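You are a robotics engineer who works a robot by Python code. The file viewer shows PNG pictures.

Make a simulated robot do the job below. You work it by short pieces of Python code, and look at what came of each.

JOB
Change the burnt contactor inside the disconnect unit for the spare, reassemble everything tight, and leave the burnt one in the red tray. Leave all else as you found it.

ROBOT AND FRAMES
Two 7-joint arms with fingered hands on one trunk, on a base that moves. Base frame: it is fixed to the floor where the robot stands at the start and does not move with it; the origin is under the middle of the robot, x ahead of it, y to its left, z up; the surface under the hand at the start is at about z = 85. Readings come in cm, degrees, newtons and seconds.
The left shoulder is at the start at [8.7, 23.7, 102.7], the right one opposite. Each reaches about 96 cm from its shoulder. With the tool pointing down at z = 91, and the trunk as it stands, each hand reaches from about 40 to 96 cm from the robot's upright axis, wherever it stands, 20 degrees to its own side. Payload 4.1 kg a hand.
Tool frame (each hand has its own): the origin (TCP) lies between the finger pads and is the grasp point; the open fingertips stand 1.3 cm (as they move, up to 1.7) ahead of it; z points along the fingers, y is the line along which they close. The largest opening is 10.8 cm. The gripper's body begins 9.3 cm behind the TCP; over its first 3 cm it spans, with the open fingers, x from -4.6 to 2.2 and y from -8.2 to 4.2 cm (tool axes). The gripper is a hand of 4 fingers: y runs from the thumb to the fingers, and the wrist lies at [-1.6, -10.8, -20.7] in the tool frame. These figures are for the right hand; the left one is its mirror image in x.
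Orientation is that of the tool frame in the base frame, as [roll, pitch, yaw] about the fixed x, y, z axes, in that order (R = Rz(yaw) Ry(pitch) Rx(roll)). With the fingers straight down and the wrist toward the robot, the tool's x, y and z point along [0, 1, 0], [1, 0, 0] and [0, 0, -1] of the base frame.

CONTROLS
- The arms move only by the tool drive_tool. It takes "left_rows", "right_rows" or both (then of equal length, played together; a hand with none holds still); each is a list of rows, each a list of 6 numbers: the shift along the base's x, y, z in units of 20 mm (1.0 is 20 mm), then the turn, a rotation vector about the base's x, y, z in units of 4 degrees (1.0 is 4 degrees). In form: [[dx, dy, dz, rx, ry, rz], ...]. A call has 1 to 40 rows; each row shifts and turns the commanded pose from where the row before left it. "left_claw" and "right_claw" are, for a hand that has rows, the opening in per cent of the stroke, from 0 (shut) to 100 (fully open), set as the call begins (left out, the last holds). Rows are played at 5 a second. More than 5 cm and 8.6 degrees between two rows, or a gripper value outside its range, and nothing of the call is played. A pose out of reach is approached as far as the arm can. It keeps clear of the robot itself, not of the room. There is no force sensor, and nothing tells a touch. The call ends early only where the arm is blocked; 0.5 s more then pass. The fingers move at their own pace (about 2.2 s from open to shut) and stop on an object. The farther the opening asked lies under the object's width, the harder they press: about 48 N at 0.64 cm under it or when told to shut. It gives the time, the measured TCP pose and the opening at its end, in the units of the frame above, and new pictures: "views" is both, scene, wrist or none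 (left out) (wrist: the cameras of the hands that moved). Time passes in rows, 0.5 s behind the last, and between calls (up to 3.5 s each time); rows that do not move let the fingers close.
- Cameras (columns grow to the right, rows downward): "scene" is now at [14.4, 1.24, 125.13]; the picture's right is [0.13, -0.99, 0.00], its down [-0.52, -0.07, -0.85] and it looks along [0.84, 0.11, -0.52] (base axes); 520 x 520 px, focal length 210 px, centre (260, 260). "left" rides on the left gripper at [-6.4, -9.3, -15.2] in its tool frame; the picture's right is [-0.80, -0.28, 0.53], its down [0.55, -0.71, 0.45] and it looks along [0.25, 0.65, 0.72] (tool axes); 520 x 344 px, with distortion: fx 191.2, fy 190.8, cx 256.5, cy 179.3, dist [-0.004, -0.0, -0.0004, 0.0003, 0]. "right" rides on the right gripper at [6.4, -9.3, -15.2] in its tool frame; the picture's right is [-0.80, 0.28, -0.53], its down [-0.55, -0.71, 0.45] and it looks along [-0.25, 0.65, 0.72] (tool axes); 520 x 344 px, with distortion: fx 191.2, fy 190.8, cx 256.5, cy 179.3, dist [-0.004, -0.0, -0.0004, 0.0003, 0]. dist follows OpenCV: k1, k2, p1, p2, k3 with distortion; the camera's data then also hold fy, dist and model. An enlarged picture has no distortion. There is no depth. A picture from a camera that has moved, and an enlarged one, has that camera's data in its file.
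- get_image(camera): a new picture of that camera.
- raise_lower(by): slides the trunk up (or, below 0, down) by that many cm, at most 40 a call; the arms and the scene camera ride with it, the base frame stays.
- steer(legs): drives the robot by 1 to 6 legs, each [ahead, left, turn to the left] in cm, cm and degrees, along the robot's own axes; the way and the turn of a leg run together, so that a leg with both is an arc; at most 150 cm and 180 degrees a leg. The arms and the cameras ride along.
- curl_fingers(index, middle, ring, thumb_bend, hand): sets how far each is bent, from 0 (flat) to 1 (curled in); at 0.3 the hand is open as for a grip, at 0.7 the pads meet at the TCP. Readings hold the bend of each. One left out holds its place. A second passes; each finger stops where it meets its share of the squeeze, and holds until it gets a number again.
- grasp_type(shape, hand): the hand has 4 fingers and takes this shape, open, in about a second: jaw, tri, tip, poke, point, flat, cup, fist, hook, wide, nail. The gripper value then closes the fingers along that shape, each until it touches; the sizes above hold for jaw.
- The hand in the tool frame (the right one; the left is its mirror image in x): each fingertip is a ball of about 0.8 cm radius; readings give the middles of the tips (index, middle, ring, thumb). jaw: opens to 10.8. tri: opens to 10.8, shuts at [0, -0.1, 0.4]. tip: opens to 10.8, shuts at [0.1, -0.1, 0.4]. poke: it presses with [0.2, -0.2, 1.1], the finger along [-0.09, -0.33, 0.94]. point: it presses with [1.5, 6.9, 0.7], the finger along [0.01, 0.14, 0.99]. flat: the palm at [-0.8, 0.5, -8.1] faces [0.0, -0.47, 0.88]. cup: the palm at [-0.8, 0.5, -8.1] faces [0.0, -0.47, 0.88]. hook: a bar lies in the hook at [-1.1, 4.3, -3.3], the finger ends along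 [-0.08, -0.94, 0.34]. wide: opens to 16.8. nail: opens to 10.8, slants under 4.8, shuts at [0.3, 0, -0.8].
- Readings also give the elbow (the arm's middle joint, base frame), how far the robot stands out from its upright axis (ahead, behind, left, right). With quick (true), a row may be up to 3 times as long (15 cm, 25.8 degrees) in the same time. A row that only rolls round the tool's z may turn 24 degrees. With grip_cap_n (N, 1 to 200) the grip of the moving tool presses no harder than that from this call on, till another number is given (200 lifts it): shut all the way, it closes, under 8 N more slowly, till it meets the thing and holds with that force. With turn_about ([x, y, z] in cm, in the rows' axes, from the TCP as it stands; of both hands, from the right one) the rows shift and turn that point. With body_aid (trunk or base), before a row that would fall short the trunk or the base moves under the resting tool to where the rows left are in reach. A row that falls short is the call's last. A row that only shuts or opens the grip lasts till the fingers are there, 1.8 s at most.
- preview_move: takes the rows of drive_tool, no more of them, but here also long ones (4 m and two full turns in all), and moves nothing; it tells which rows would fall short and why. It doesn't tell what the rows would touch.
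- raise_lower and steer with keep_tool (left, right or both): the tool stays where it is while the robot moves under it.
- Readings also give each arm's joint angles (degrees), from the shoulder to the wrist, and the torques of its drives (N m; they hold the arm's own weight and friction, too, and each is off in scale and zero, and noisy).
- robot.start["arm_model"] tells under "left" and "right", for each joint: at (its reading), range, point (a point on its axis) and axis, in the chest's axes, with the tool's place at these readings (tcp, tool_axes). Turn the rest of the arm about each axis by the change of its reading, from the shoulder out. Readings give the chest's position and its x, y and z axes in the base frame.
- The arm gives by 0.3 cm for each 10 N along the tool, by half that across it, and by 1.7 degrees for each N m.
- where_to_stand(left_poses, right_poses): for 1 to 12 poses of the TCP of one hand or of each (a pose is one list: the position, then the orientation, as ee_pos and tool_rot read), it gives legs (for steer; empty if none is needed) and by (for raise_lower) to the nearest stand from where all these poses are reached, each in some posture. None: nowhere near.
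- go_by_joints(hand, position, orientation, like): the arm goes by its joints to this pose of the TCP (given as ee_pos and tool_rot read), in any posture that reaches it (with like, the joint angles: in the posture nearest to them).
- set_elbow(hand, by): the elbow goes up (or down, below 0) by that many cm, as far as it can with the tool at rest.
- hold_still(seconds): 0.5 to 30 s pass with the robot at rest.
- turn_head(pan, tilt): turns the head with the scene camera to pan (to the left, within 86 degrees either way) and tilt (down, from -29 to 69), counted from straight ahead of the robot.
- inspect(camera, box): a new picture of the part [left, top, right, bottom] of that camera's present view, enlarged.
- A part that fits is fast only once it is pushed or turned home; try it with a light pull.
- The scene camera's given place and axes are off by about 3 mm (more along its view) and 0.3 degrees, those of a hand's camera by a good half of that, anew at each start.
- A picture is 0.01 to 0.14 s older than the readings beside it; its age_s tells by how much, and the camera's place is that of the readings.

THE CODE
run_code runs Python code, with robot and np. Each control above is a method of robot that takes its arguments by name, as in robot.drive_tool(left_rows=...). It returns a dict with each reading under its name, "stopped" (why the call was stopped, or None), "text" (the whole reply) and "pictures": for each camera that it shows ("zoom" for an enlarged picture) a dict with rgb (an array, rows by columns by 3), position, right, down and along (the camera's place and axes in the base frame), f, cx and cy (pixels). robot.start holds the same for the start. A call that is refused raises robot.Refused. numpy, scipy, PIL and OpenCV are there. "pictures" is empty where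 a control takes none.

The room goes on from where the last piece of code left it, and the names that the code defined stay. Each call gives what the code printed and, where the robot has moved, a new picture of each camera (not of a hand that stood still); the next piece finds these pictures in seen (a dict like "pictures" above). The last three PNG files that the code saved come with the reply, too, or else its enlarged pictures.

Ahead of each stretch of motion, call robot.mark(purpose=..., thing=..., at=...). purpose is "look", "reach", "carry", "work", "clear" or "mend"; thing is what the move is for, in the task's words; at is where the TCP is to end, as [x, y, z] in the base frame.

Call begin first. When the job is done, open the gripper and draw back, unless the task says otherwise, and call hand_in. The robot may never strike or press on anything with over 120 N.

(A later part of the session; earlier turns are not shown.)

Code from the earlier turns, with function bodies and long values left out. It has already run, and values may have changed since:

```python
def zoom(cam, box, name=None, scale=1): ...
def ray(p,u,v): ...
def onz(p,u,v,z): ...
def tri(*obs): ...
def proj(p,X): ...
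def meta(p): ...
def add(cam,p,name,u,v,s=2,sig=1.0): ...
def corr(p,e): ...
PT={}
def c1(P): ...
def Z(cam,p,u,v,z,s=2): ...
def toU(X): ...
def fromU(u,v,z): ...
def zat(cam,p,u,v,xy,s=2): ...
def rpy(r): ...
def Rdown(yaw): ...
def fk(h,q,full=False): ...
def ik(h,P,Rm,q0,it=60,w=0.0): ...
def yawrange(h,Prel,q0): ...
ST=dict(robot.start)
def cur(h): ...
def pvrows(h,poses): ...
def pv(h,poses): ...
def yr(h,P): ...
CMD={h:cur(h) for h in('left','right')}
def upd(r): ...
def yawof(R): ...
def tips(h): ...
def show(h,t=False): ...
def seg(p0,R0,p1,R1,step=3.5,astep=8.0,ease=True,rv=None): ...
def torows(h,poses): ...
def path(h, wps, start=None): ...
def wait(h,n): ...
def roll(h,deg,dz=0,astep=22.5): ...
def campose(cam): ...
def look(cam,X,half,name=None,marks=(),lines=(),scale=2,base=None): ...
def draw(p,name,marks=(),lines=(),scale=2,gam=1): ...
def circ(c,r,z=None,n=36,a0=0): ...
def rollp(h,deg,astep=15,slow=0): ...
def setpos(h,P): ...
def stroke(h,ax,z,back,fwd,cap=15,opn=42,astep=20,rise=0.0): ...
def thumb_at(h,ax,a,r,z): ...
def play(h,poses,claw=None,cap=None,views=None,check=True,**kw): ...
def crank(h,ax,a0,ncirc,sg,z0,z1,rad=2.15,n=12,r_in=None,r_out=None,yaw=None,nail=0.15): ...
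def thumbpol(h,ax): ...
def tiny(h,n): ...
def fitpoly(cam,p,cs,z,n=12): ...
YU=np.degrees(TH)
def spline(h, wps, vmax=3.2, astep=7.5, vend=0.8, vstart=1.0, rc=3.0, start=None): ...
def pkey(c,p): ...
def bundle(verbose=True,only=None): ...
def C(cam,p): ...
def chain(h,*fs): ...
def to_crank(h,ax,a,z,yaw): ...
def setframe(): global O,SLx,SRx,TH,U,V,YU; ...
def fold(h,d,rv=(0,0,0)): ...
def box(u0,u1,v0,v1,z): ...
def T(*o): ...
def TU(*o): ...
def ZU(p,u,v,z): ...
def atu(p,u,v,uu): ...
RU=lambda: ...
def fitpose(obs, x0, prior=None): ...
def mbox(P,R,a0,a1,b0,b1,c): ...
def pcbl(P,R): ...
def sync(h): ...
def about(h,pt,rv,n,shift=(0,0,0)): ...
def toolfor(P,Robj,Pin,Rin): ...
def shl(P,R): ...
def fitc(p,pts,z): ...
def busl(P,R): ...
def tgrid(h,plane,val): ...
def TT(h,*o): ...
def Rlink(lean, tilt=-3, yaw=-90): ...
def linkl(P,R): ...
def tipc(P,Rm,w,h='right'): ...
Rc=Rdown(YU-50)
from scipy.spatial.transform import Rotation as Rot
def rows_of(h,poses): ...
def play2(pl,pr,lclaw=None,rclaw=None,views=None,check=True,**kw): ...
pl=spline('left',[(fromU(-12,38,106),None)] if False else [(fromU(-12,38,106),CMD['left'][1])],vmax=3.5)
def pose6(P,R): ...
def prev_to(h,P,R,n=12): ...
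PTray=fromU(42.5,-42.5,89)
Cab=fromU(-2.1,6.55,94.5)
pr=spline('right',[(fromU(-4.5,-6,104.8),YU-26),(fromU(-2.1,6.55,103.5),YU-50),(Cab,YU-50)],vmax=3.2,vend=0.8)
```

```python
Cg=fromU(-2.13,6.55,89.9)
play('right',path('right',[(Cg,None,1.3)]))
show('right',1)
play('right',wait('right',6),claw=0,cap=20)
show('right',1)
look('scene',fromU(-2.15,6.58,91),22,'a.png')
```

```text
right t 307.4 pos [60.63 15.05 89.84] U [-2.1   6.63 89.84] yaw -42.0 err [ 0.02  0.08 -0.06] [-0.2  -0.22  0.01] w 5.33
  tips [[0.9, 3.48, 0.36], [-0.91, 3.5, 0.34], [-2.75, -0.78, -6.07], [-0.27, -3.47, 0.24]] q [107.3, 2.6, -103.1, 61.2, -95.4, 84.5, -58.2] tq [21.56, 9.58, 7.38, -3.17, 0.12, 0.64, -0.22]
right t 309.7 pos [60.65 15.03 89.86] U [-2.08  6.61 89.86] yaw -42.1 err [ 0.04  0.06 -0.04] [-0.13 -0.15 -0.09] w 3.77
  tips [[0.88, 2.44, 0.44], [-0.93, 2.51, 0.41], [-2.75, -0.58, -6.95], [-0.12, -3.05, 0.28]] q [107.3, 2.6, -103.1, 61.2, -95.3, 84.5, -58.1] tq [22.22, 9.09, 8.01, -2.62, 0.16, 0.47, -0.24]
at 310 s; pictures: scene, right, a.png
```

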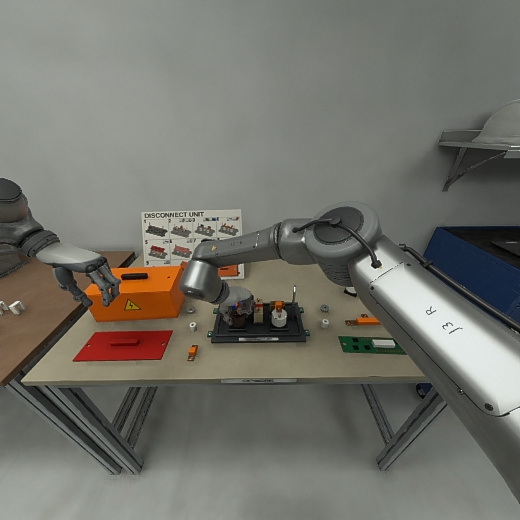

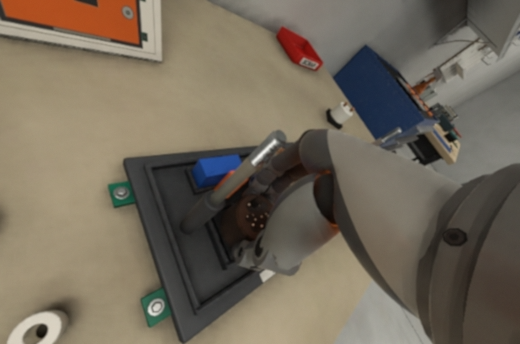

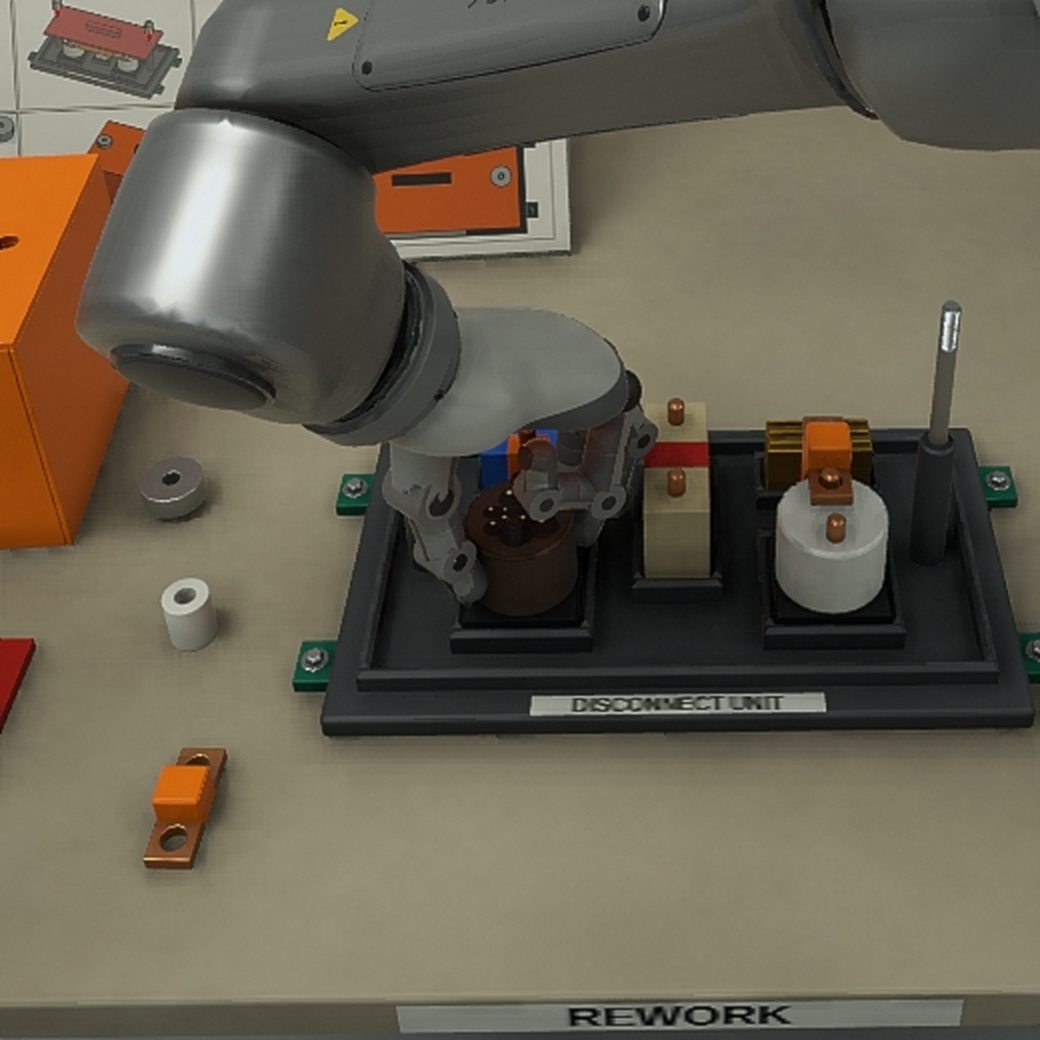

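```python
TIPS_BURNT=np.array(ST['right_fingertips']); 
robot.mark(purpose='carry',thing='burnt contactor',at=list(map(float,PTray)))
play('right',path('right',[(Cg+np.array([0,0,1.6]),None,0.5),(Cg+np.array([0,0,7.0]),None,1.8)]))
show('right',1)
look('scene',fromU(-2.15,6.58,91),22,'a.png')
```

```text
right t 311.6 pos [60.76 14.82 96.83] U [-2.    6.38 96.83] yaw -42.0 err [ 0.15 -0.15 -0.07] [ 0.01 -0.14  0.01] w 3.57
  tips [[0.88, 2.44, 0.44], [-1.0, 2.49, 0.36], [-2.72, -0.36, -7.12], [-0.12, -3.05, 0.28]] q [112.7, 6.6, -99.8, 63.3, -92.3, 88.2, -61.2] tq [22.63, 10.93, 8.44, -4.15, 0.08, 0.67, -0.31]
at 312 s; pictures: scene, right, a.png
```

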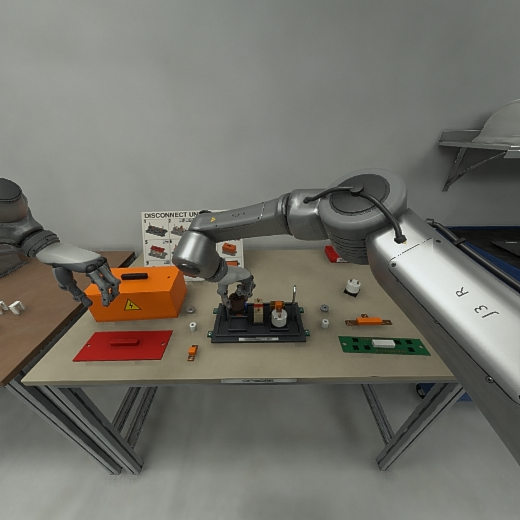

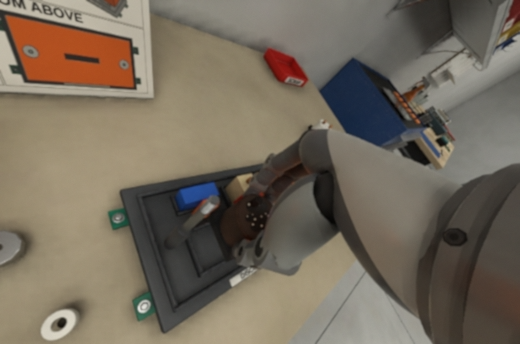

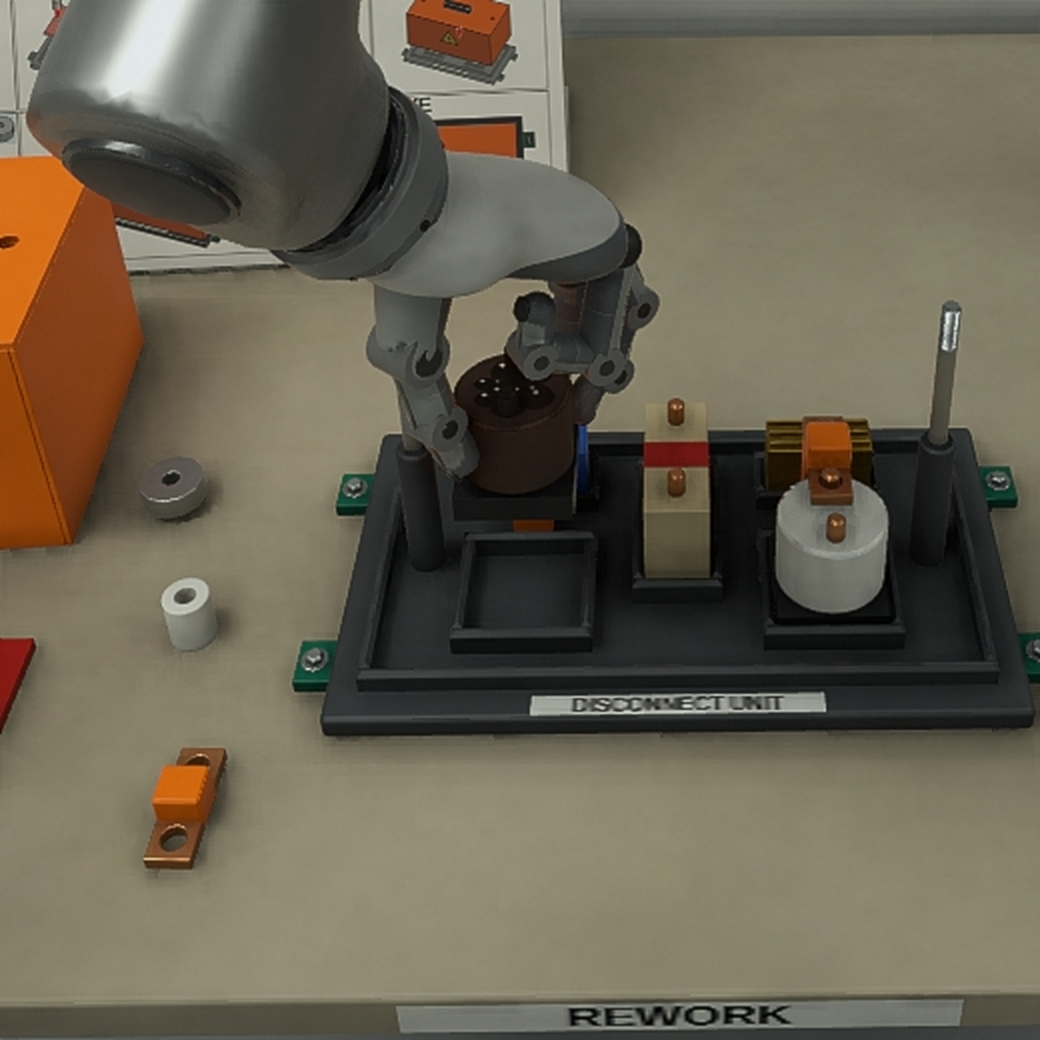

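```python
qPK=look('scene',fromU(-2.15,6.58,87.5),8,'a.png',lines=[box(-2.15-2.4,-2.15+2.4,6.58-2.4,6.58+2.4,86.38),box(-2.15-2.9,-2.15+2.9,6.58-2.9,6.58+2.9,87.6)])
qTR=look('scene',fromU(43,-43,87),16,'b.png',lines=[box(37.8,48,-51,-35.5,85.15)])
qSP=look('scene',fromU(14.96,-37.34,88),8,'c.png')
```

```text
at 312 s; pictures: a.png, b.png, c.png
```

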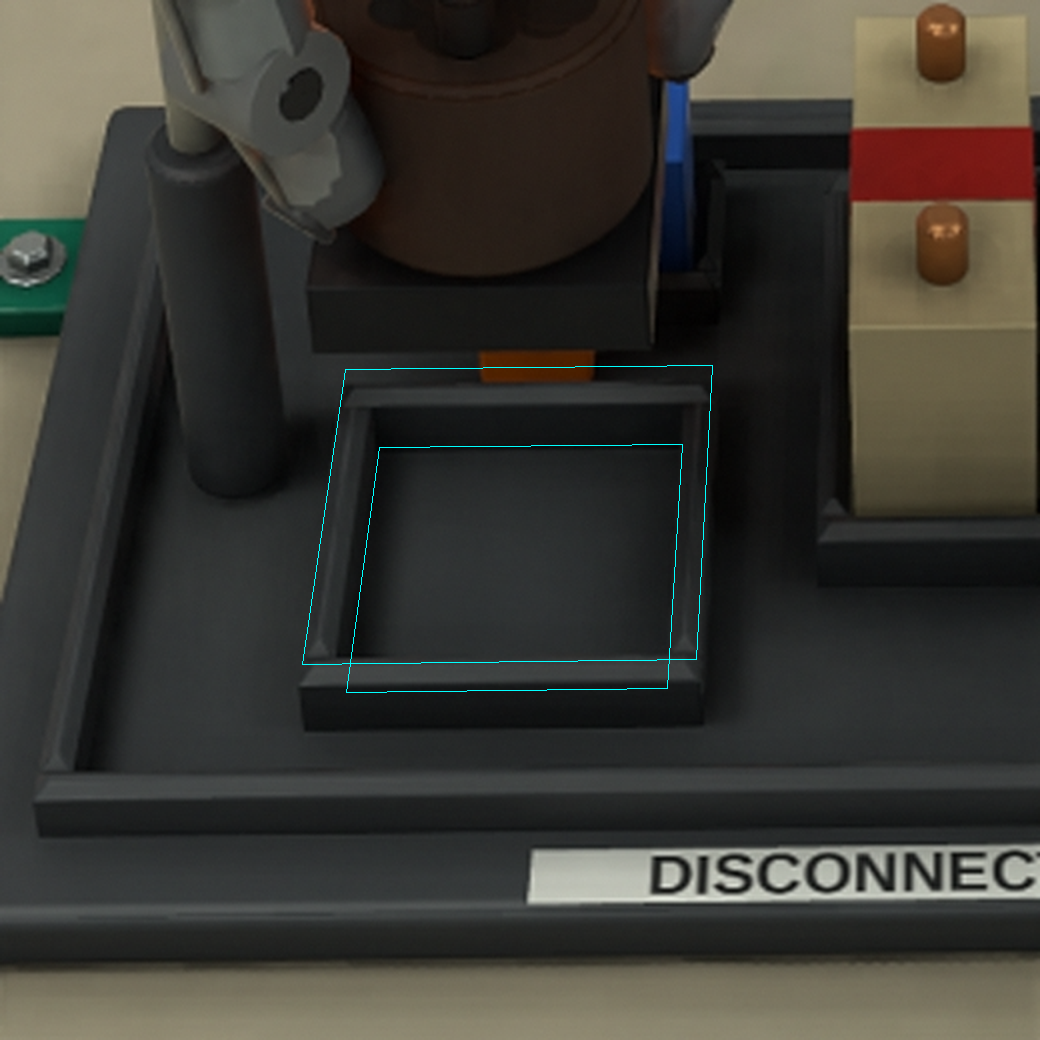

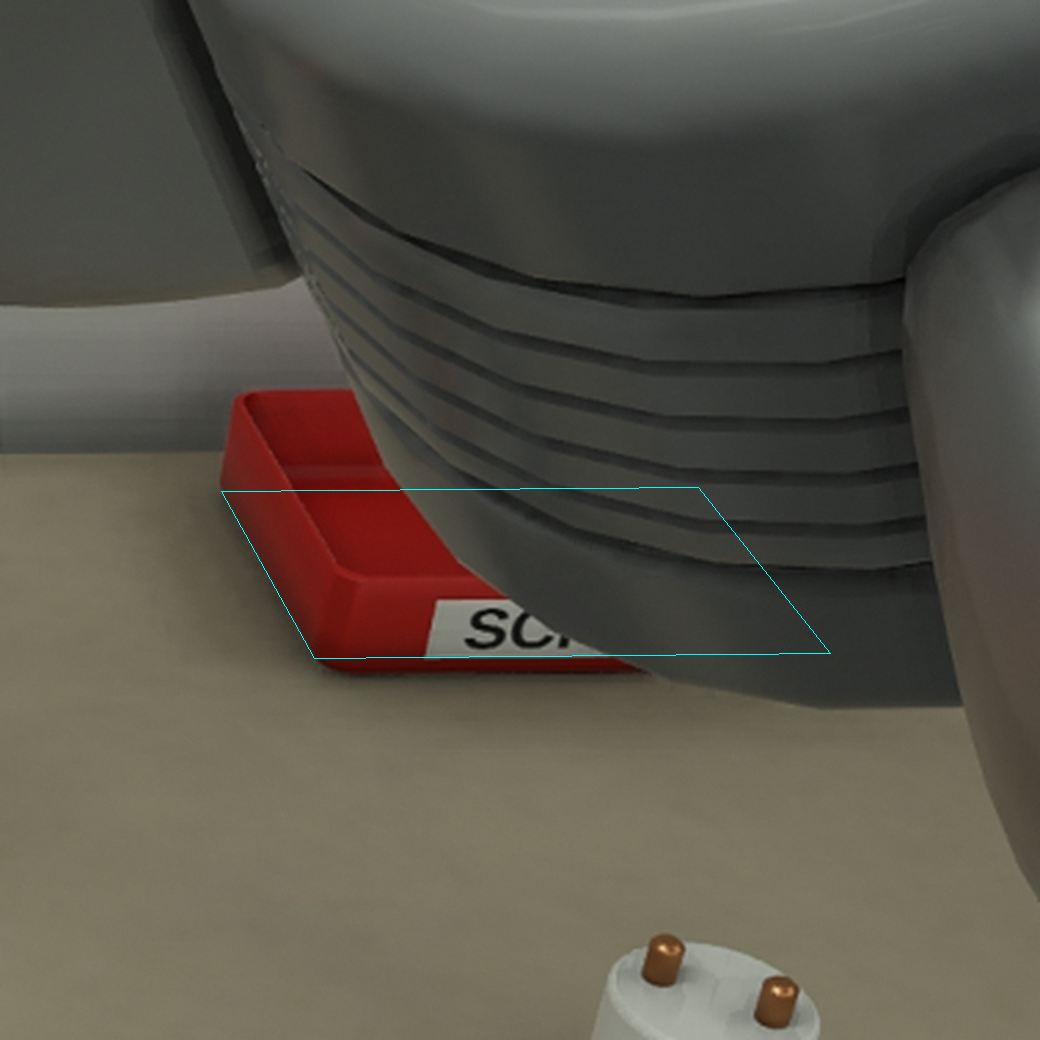

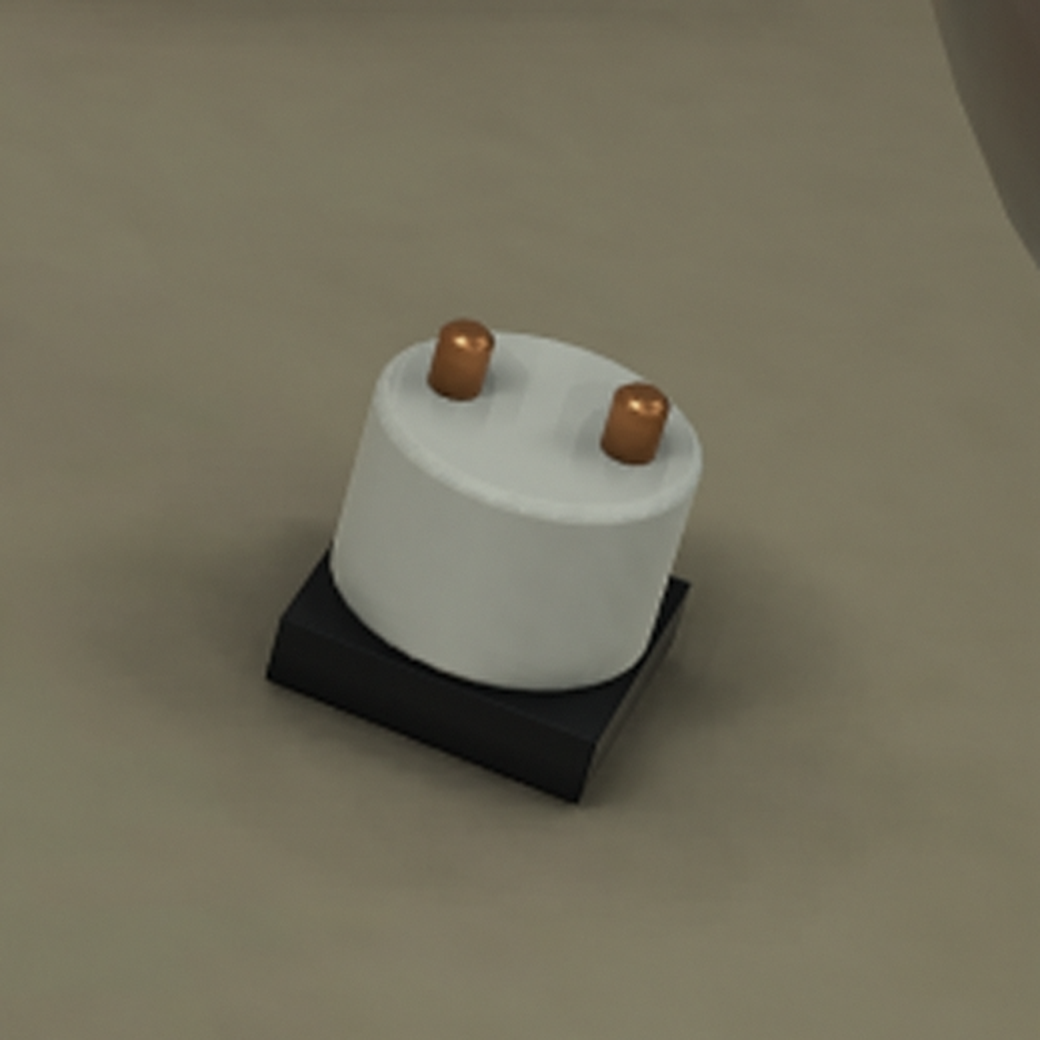

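```python
PTray=fromU(42.3,-43,89)
Pa=np.array([PTray[0]-25.5,PTray[1],97.5])
ps=spline('right',[(fromU(-1.5,5.5,102),YU-50),(fromU(4,-8,106.5),YU-46),(Pa+np.array([-4,6,3.0]),-28),(Pa,-25)],vmax=3.6,vend=1.0,rc=5)
print(len(ps))
for q,Q in ps: print(np.round(toU(q),1),end=' ')
print()
print(robot.preview_move(right_rows=rows_of('right',ps+[(Pa-np.array([0,0,4.3]),ps[-1][1]),(Pa-np.array([0,0,8.6]),ps[-1][1])]))['text'])
```

```text
20
[-2.   6.4 97.9] [-1.8  6.  99.4] [ -1.4   5.3 101.3] [ -0.6   3.3 102.7] [  0.7   0.1 103.8] [  2.   -3.  104.8] [  3.2  -6.2 105.7] [  4.5  -9.3 105.9] [  5.8 -12.5 105.4] [  7.1 -15.8 104.6] [  8.4 -19.  103.9] [  9.6 -22.2 103.1] [ 10.9 -25.4 102.3] [ 12.2 -28.6 101.5] [ 13.5 -31.7 100.7] [ 14.6 -34.2  99.8] [ 15.5 -36.2  99. ] [ 16.2 -37.7  98.3] [ 16.7 -38.6  97.9] [ 17.  -39.5  97.5] 
every row is in reach
right fingertips at the last pose, as now bent (base frame): [[88.7, -28.2, 88.5], [87.9, -29.9, 88.5], [84.5, -30.2, 96.0], [83.3, -26.8, 88.6]]
at 312 s; pictures: scene
```

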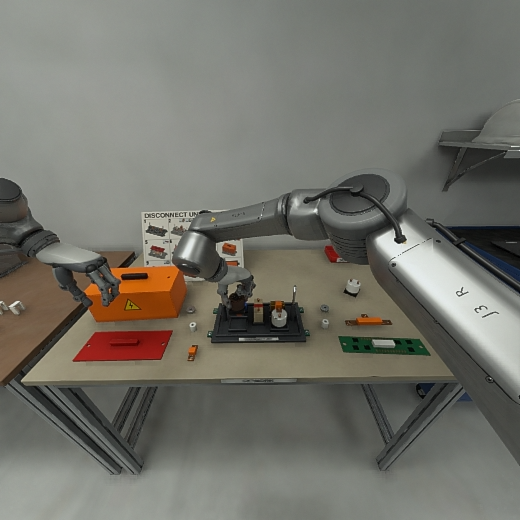

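```python
play('right',ps)
show('right',1)
ST0={k:ST[k] for k in ['robot x, y, heading','left_ee_pos','right_ee_pos','chest position']}
print(ST0)
r=robot.steer(legs=[[25.5,0,0]]); upd(r)
print(r['stopped']); print({k:ST[k] for k in ST0})
show('right',1);show('left')
qT=look('scene',PTray,22,'a.png',lines=[box(37,48,-51,-35.5,85.15)])
```

```text
right t 316.1 pos [ 86.17 -27.72  97.42] U [ 17.24 -39.28  97.42] yaw -25.3 err [ 0.17  0.2  -0.08] [ 0.1  -0.27 -0.3 ] w 3.63
  tips [[0.88, 2.44, 0.44], [-0.89, 2.35, 0.41], [-2.72, -0.36, -7.12], [-0.12, -3.05, 0.28]] q [93.6, 44.1, -99.1, 45.4, -95.3, 55.6, -127.0] tq [29.2, 6.88, 8.95, -2.92, 0.39, -0.59, -0.2]
{'robot x, y, heading': [-0.07, 0.03, -0.3], 'left_ee_pos': [46.42, 44.77, 106.16], 'right_ee_pos': [86.17, -27.72, 97.42], 'chest position': [0.51, 0.16, 116.78]}
None
{'robot x, y, heading': [24.58, -0.22, 0.2], 'left_ee_pos': [70.9, 44.83, 106.18], 'right_ee_pos': [110.95, -27.63, 97.42], 'chest position': [25.16, 0.16, 116.8]}
right t 318.8 pos [110.95 -27.63  97.42] U [ 41.8  -42.63  97.42] yaw -25.3 err [24.95  0.29 -0.08] [ 0.01 -0.45 -0.3 ] w 3.62
  tips [[0.88, 2.44, 0.44], [-0.89, 2.35, 0.41], [-2.72, -0.36, -7.12], [-0.12, -3.05, 0.28]] q [93.7, 44.2, -99.1, 45.6, -95.3, 55.6, -126.9] tq [29.53, 7.25, 8.55, -2.48, 0.35, -0.56, -0.24]
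left t 318.8 pos [ 70.9   44.83 106.18] U [ 12.21  34.69 106.18] yaw -75.7 err [24.44  0.09  0.18] [0.   0.21 0.37] w 3.2
at 319 s; pictures: scene, right, left, a.png
```

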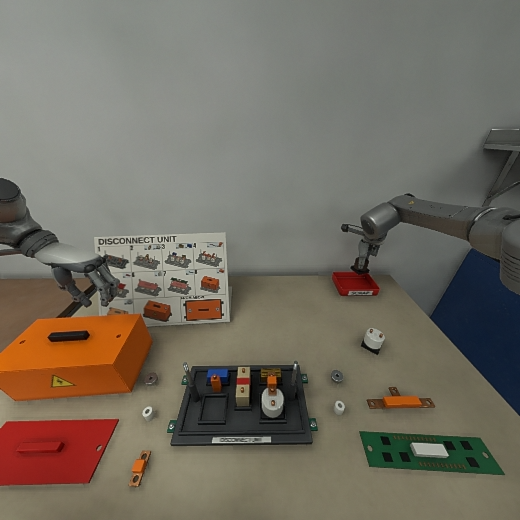

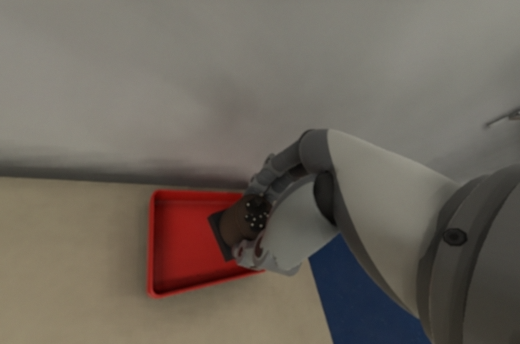

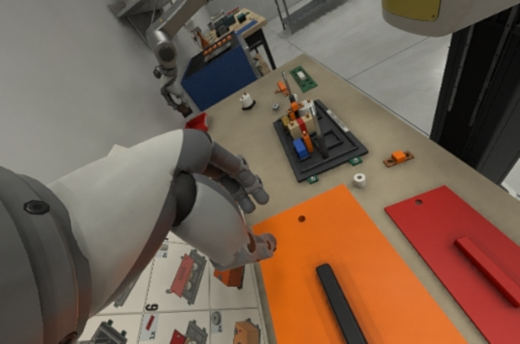

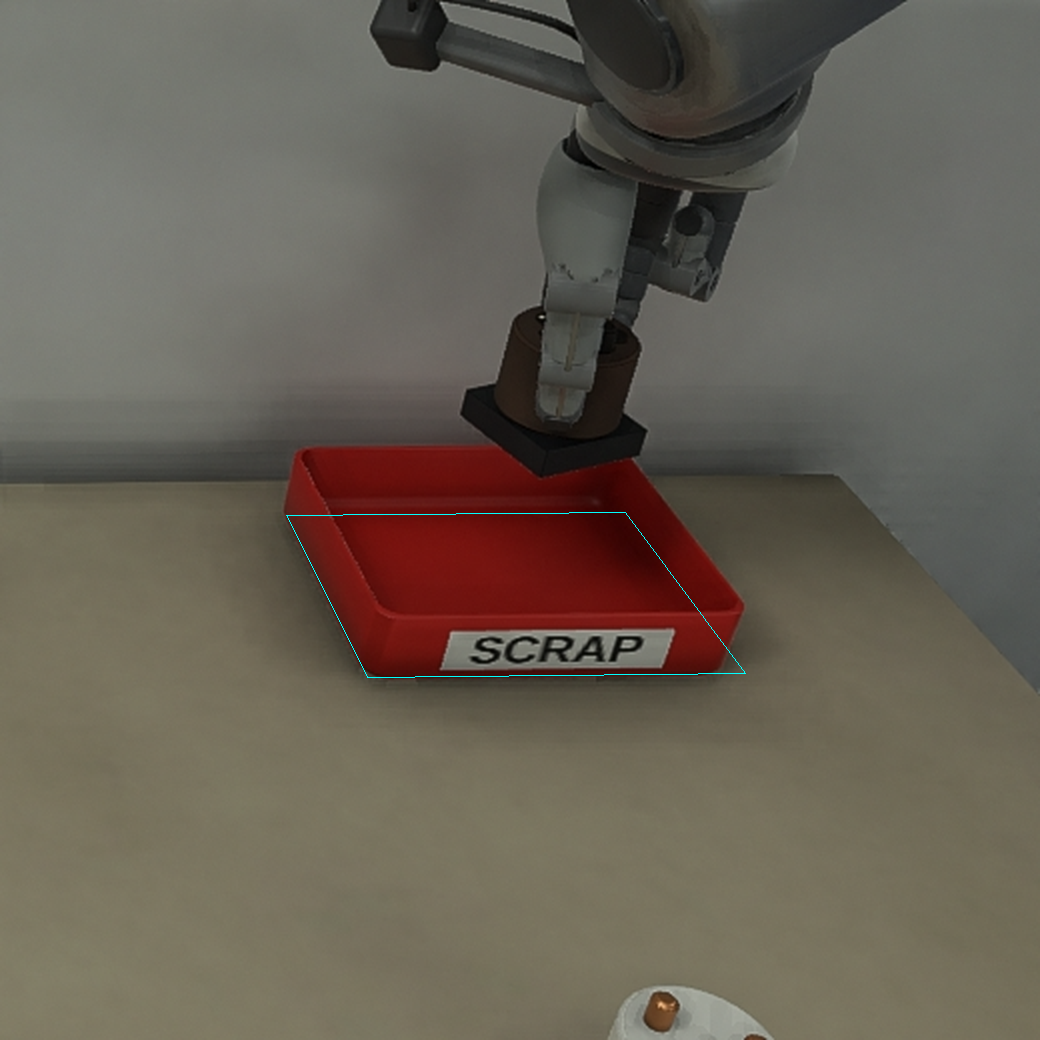

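```python
D1=np.array([24.65,0.02,0])
for h in ['left','right']: CMD[h]=(CMD[h][0]+D1,CMD[h][1])
p0,R0=CMD['right']
Pd=np.array([p0[0]+0.3,p0[1],89.1])
robot.mark(purpose='carry',thing='burnt contactor',at=list(map(float,Pd)))
play('right',path('right',[(Pd+np.array([0,0,1.2]),None,2.2),(Pd,None,0.45)]))
show('right',1)
qT=look('scene',PTray,12,'a.png')
qU=look('scene',fromU(-1,0,90),17,'b.png',marks=[PT[k] for k in ['SL','SR','pLP','pFB','pFF','pRF','bFL','bFR']])
```

```text
right t 320.7 pos [111.16 -27.69  88.96] U [ 42.   -42.72  88.96] yaw -25.3 err [ 0.21  0.21 -0.14] [ 0.01 -0.45 -0.3 ] w 3.62
  tips [[0.88, 2.44, 0.44], [-0.89, 2.35, 0.41], [-2.72, -0.36, -7.12], [-0.29, -2.99, 0.36]] q [87.2, 40.1, -99.9, 41.7, -97.7, 49.6, -124.6] tq [26.71, 6.95, 7.24, -2.82, 0.52, -0.47, -0.34]
at 321 s; pictures: scene, right, a.png, b.png
```

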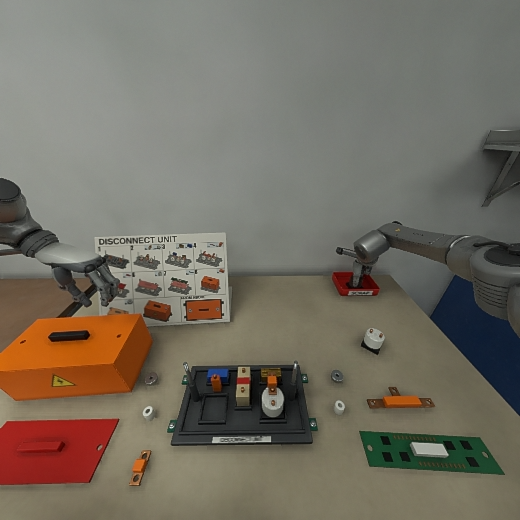

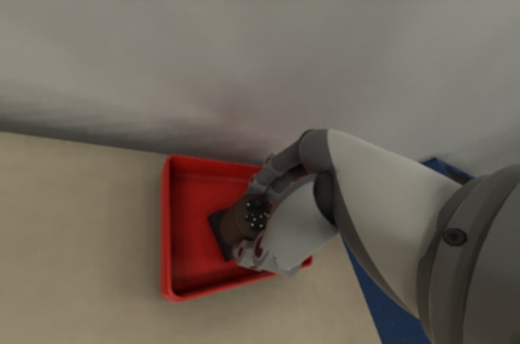

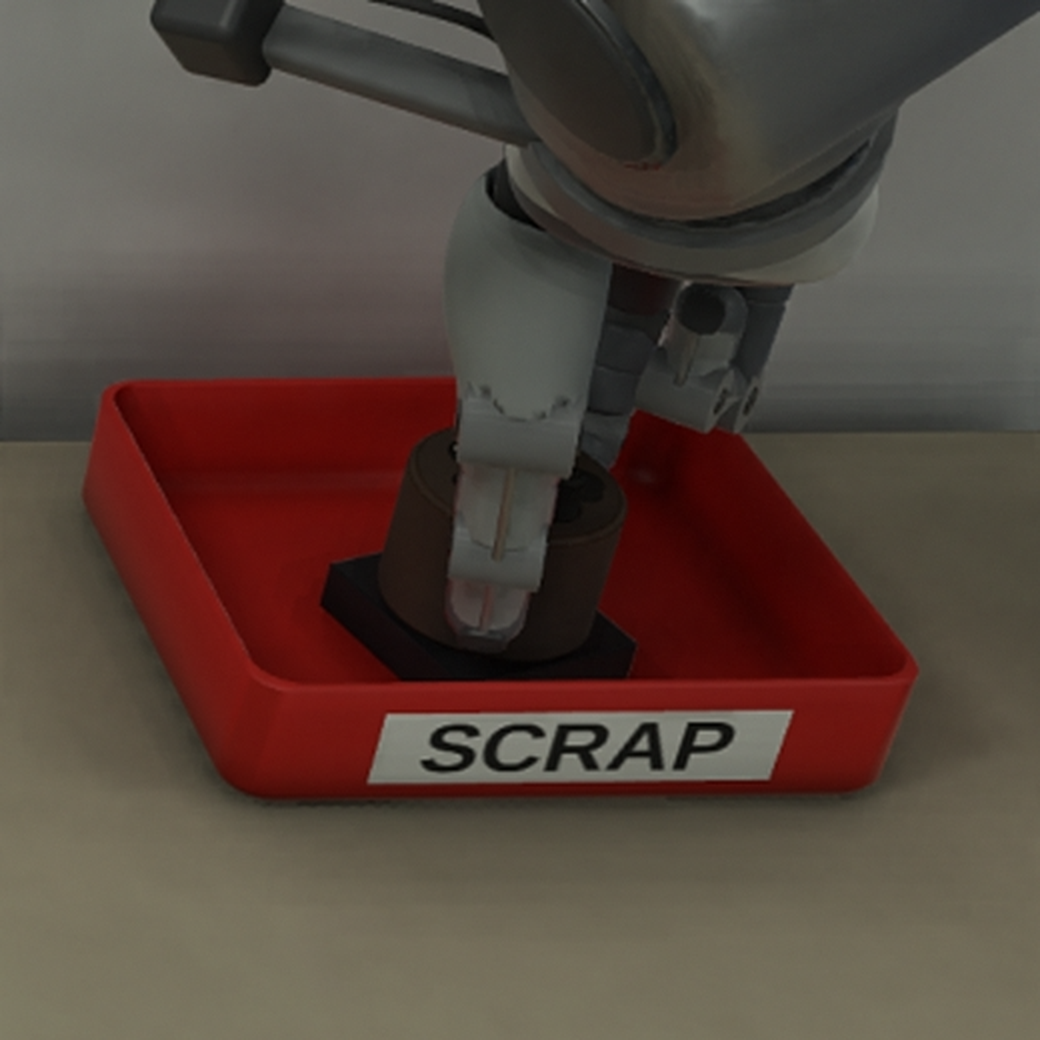

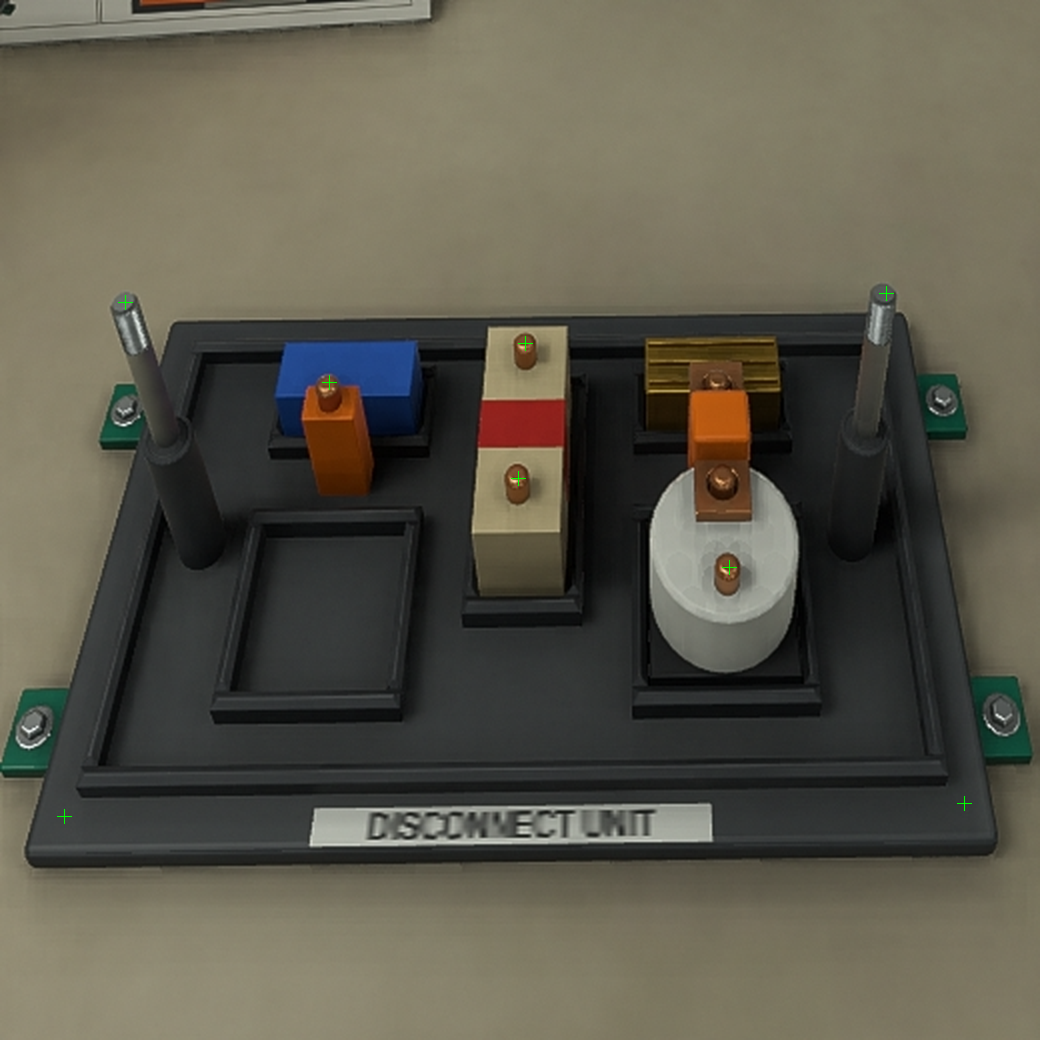

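```python
robot.mark(purpose='clear',thing='burnt contactor',at=[float(Pd[0]-1),float(Pd[1]),96.5])
play('right',wait('right',3),claw=52)
Pu=np.array([Pd[0]-1.5,Pd[1]+0.8,96.5])
play('right',spline('right',[(Pd+np.array([0,0,5.0]),CMD['right'][1]),(Pu,-12)],vmax=2.5,vstart=0.8,vend=1.0,rc=2))
show('right',1)
qT=look('scene',PTray,12,'a.png')
qLK=look('scene',fromU(-11.8,18.9,86),6,'b.png')
qSP2=look('scene',fromU(14.96,-37.34,88),7,'c.png')
NEAR={}
for k,(X,hf) in dict(bus=(fromU(-1,-36.9,86),12),pcb=(fromU(-10,-37.3,86),18),shield=(fromU(-8.7,40,86),18),cover=(fromU(9,42,95),22),SPR=(PT['SPR'],4),SPL=(PT['SPL'],4),NR=(PT['NR'],4),NL=(PT['NL'],4),pocket=(fromU(-2.15,6.58,87),6),sheet=(fromU(26,27,95),22)).items():
    try: NEAR[k]=look('scene',X,hf)
    except Exception as e: print(k,e)
```

```text
right t 324.3 pos [109.63 -26.7   96.5 ] U [ 40.62 -41.53  96.5 ] yaw -12.4 err [0.18 0.4  0.  ] [-0.27 -0.76 -0.4 ] w 5.64
  tips [[0.95, 3.59, 0.37], [-0.84, 3.6, 0.43], [-2.77, -0.66, -6.02], [-0.27, -3.63, 0.34]] q [91.2, 48.2, -96.2, 51.8, -94.2, 49.6, -137.9] tq [25.51, 6.21, 9.26, -1.78, 0.64, -0.43, -0.33]
at 324 s; pictures: scene, right, a.png, b.png, c.png
```

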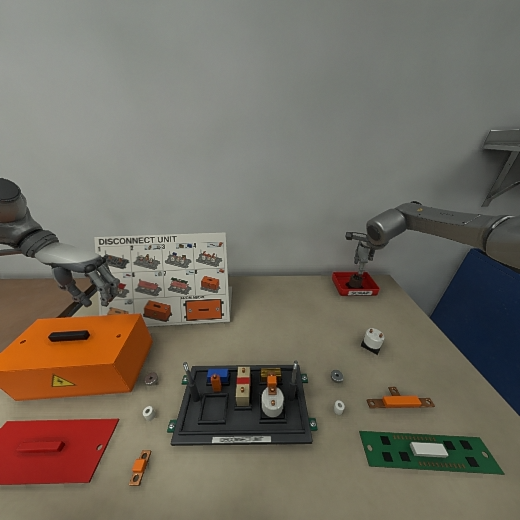

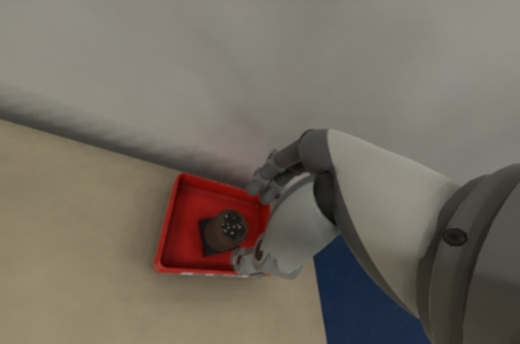

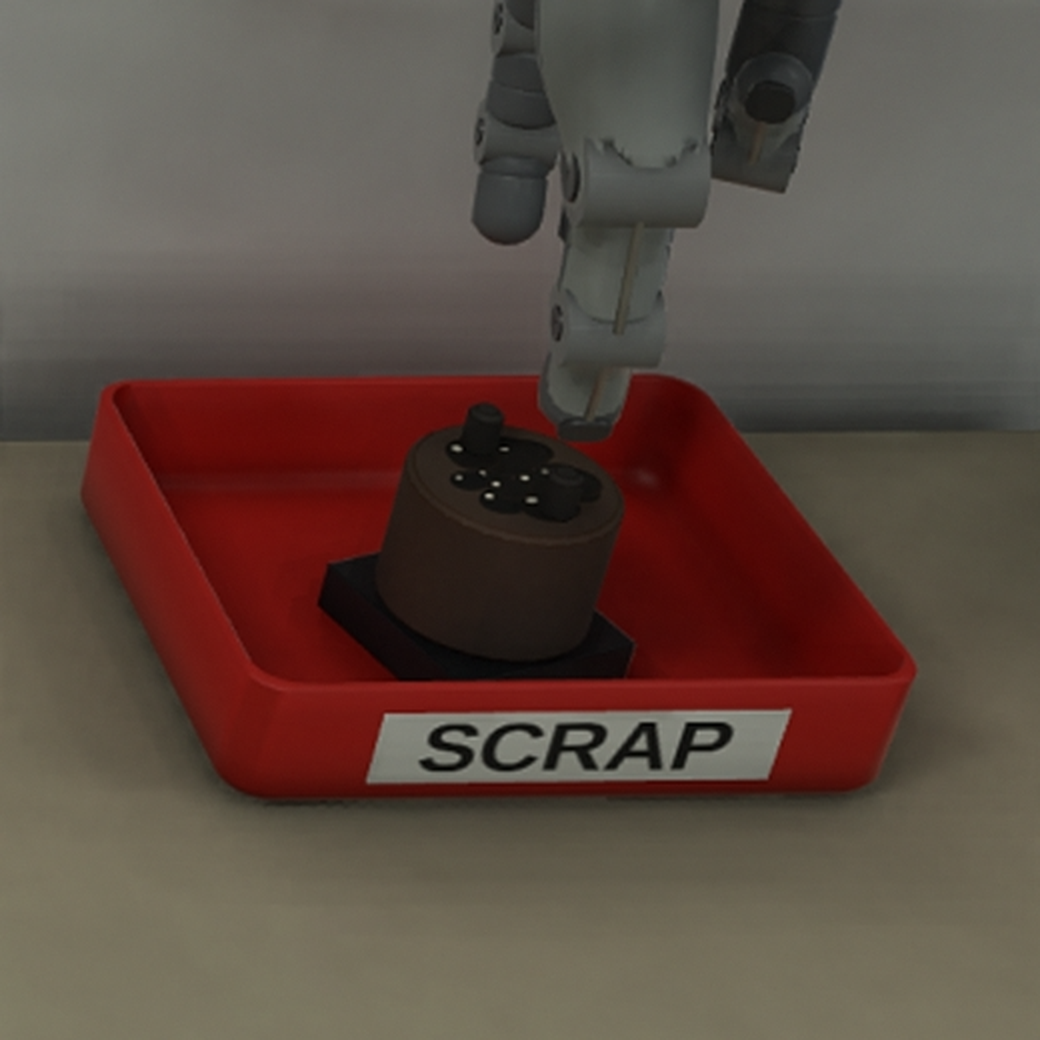

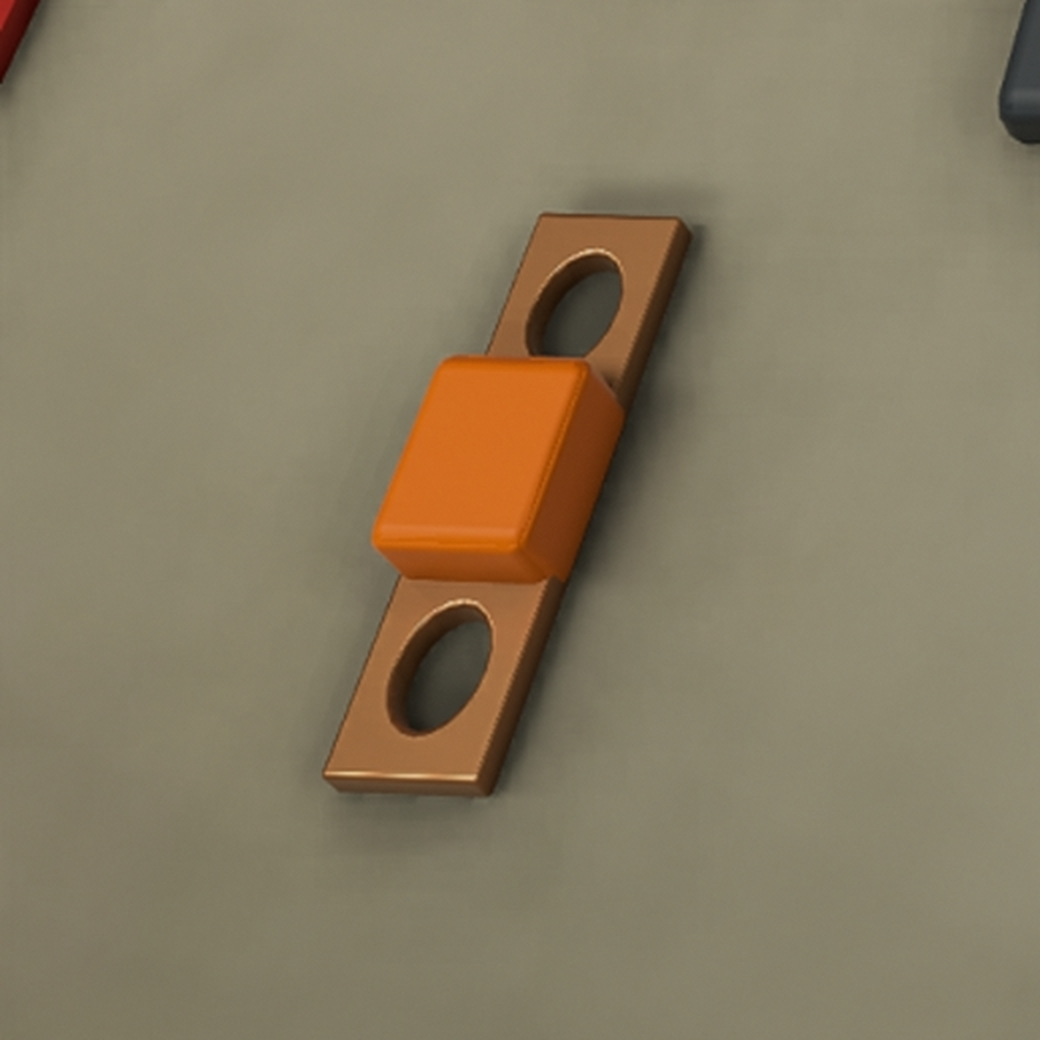

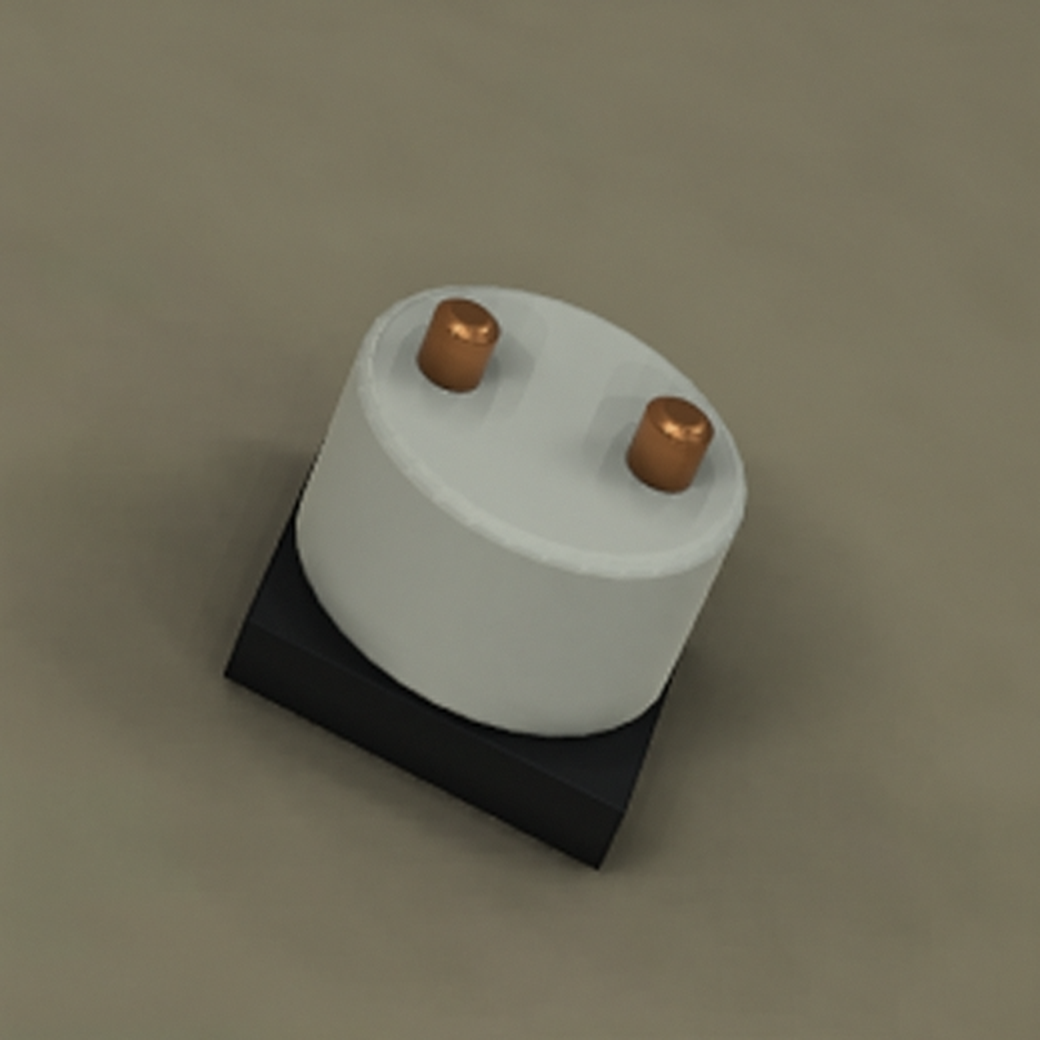

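```python
a=ZU(qSP2,469,315,91.0);b=ZU(qSP2,680,413,91.0);print(a,b,(a+b)/2,np.linalg.norm(a-b),np.degrees(np.arctan2(*(a-b)[[1,0]])))
a=ZU(qSP2,225,676,85.15);b=ZU(qSP2,599,869,85.15);d=(a-b)/np.linalg.norm(a-b);print(a,b,np.linalg.norm(a-b),np.degrees(np.arctan2(d[1],d[0])),(a+b)/2+2.4*np.array([d[1],-d[0],0]))
a=ZU(qSP,465,333,91.0);b=ZU(qSP,641,397,91.0);print(a,b,(a+b)/2,np.degrees(np.arctan2(*(a-b)[[1,0]])))
a=ZU(qSP,266,679,85.15);b=ZU(qSP,578,803,85.15);d=(a-b)/np.linalg.norm(a-b);print(a,b,np.linalg.norm(a-b),np.degrees(np.arctan2(d[1],d[0])),(a+b)/2+2.4*np.array([d[1],-d[0],0]))
c=np.array([ZU(qLK,*p,85.74) for p in [(541,214),(681,218),(481,776),(323,773),(574,306),(441,667)]]);print(c,c[:4].mean(0))
d=(c[0]+c[1]-c[2]-c[3])/2;print(np.linalg.norm(d),np.degrees(np.arctan2(d[1],d[0])),np.linalg.norm(c[4]-c[5]))
draw(NEAR['pocket'],'a.png',gam=0.6)
draw(NEAR['sheet'],'b.png')
draw(NEAR['bus'],'c.png')
```

```text
[ 15.77 -36.29  91.  ] [ 14.16 -38.3   91.  ] [ 14.96 -37.29  91.  ] 2.5825886297893548 51.190837270086845
[ 14.55 -33.93  85.15] [ 11.57 -37.65  85.15] 4.767710586395454 51.32195846014649 [ 14.93 -37.29  85.15]
[ 15.75 -36.29  91.  ] [ 14.1  -38.32  91.  ] [ 14.93 -37.3   91.  ] 51.08848076861924
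[ 14.55 -33.99  85.15] [ 11.6  -37.74  85.15] 4.7668713932680555 51.79619983101873 [ 14.96 -37.35  85.15]
[[ -9.06  19.94  85.74]
 [ -9.12  18.19  85.74]
 [-13.91  18.33  85.74]
 [-13.86  20.11  85.74]
 [ -9.93  19.13  85.74]
 [-13.04  19.21  85.74]] [-11.49  19.14  85.74]
4.799773563326921 -1.852395661137728 3.1072182194483156
at 324 s; pictures: a.png, b.png, c.png
```

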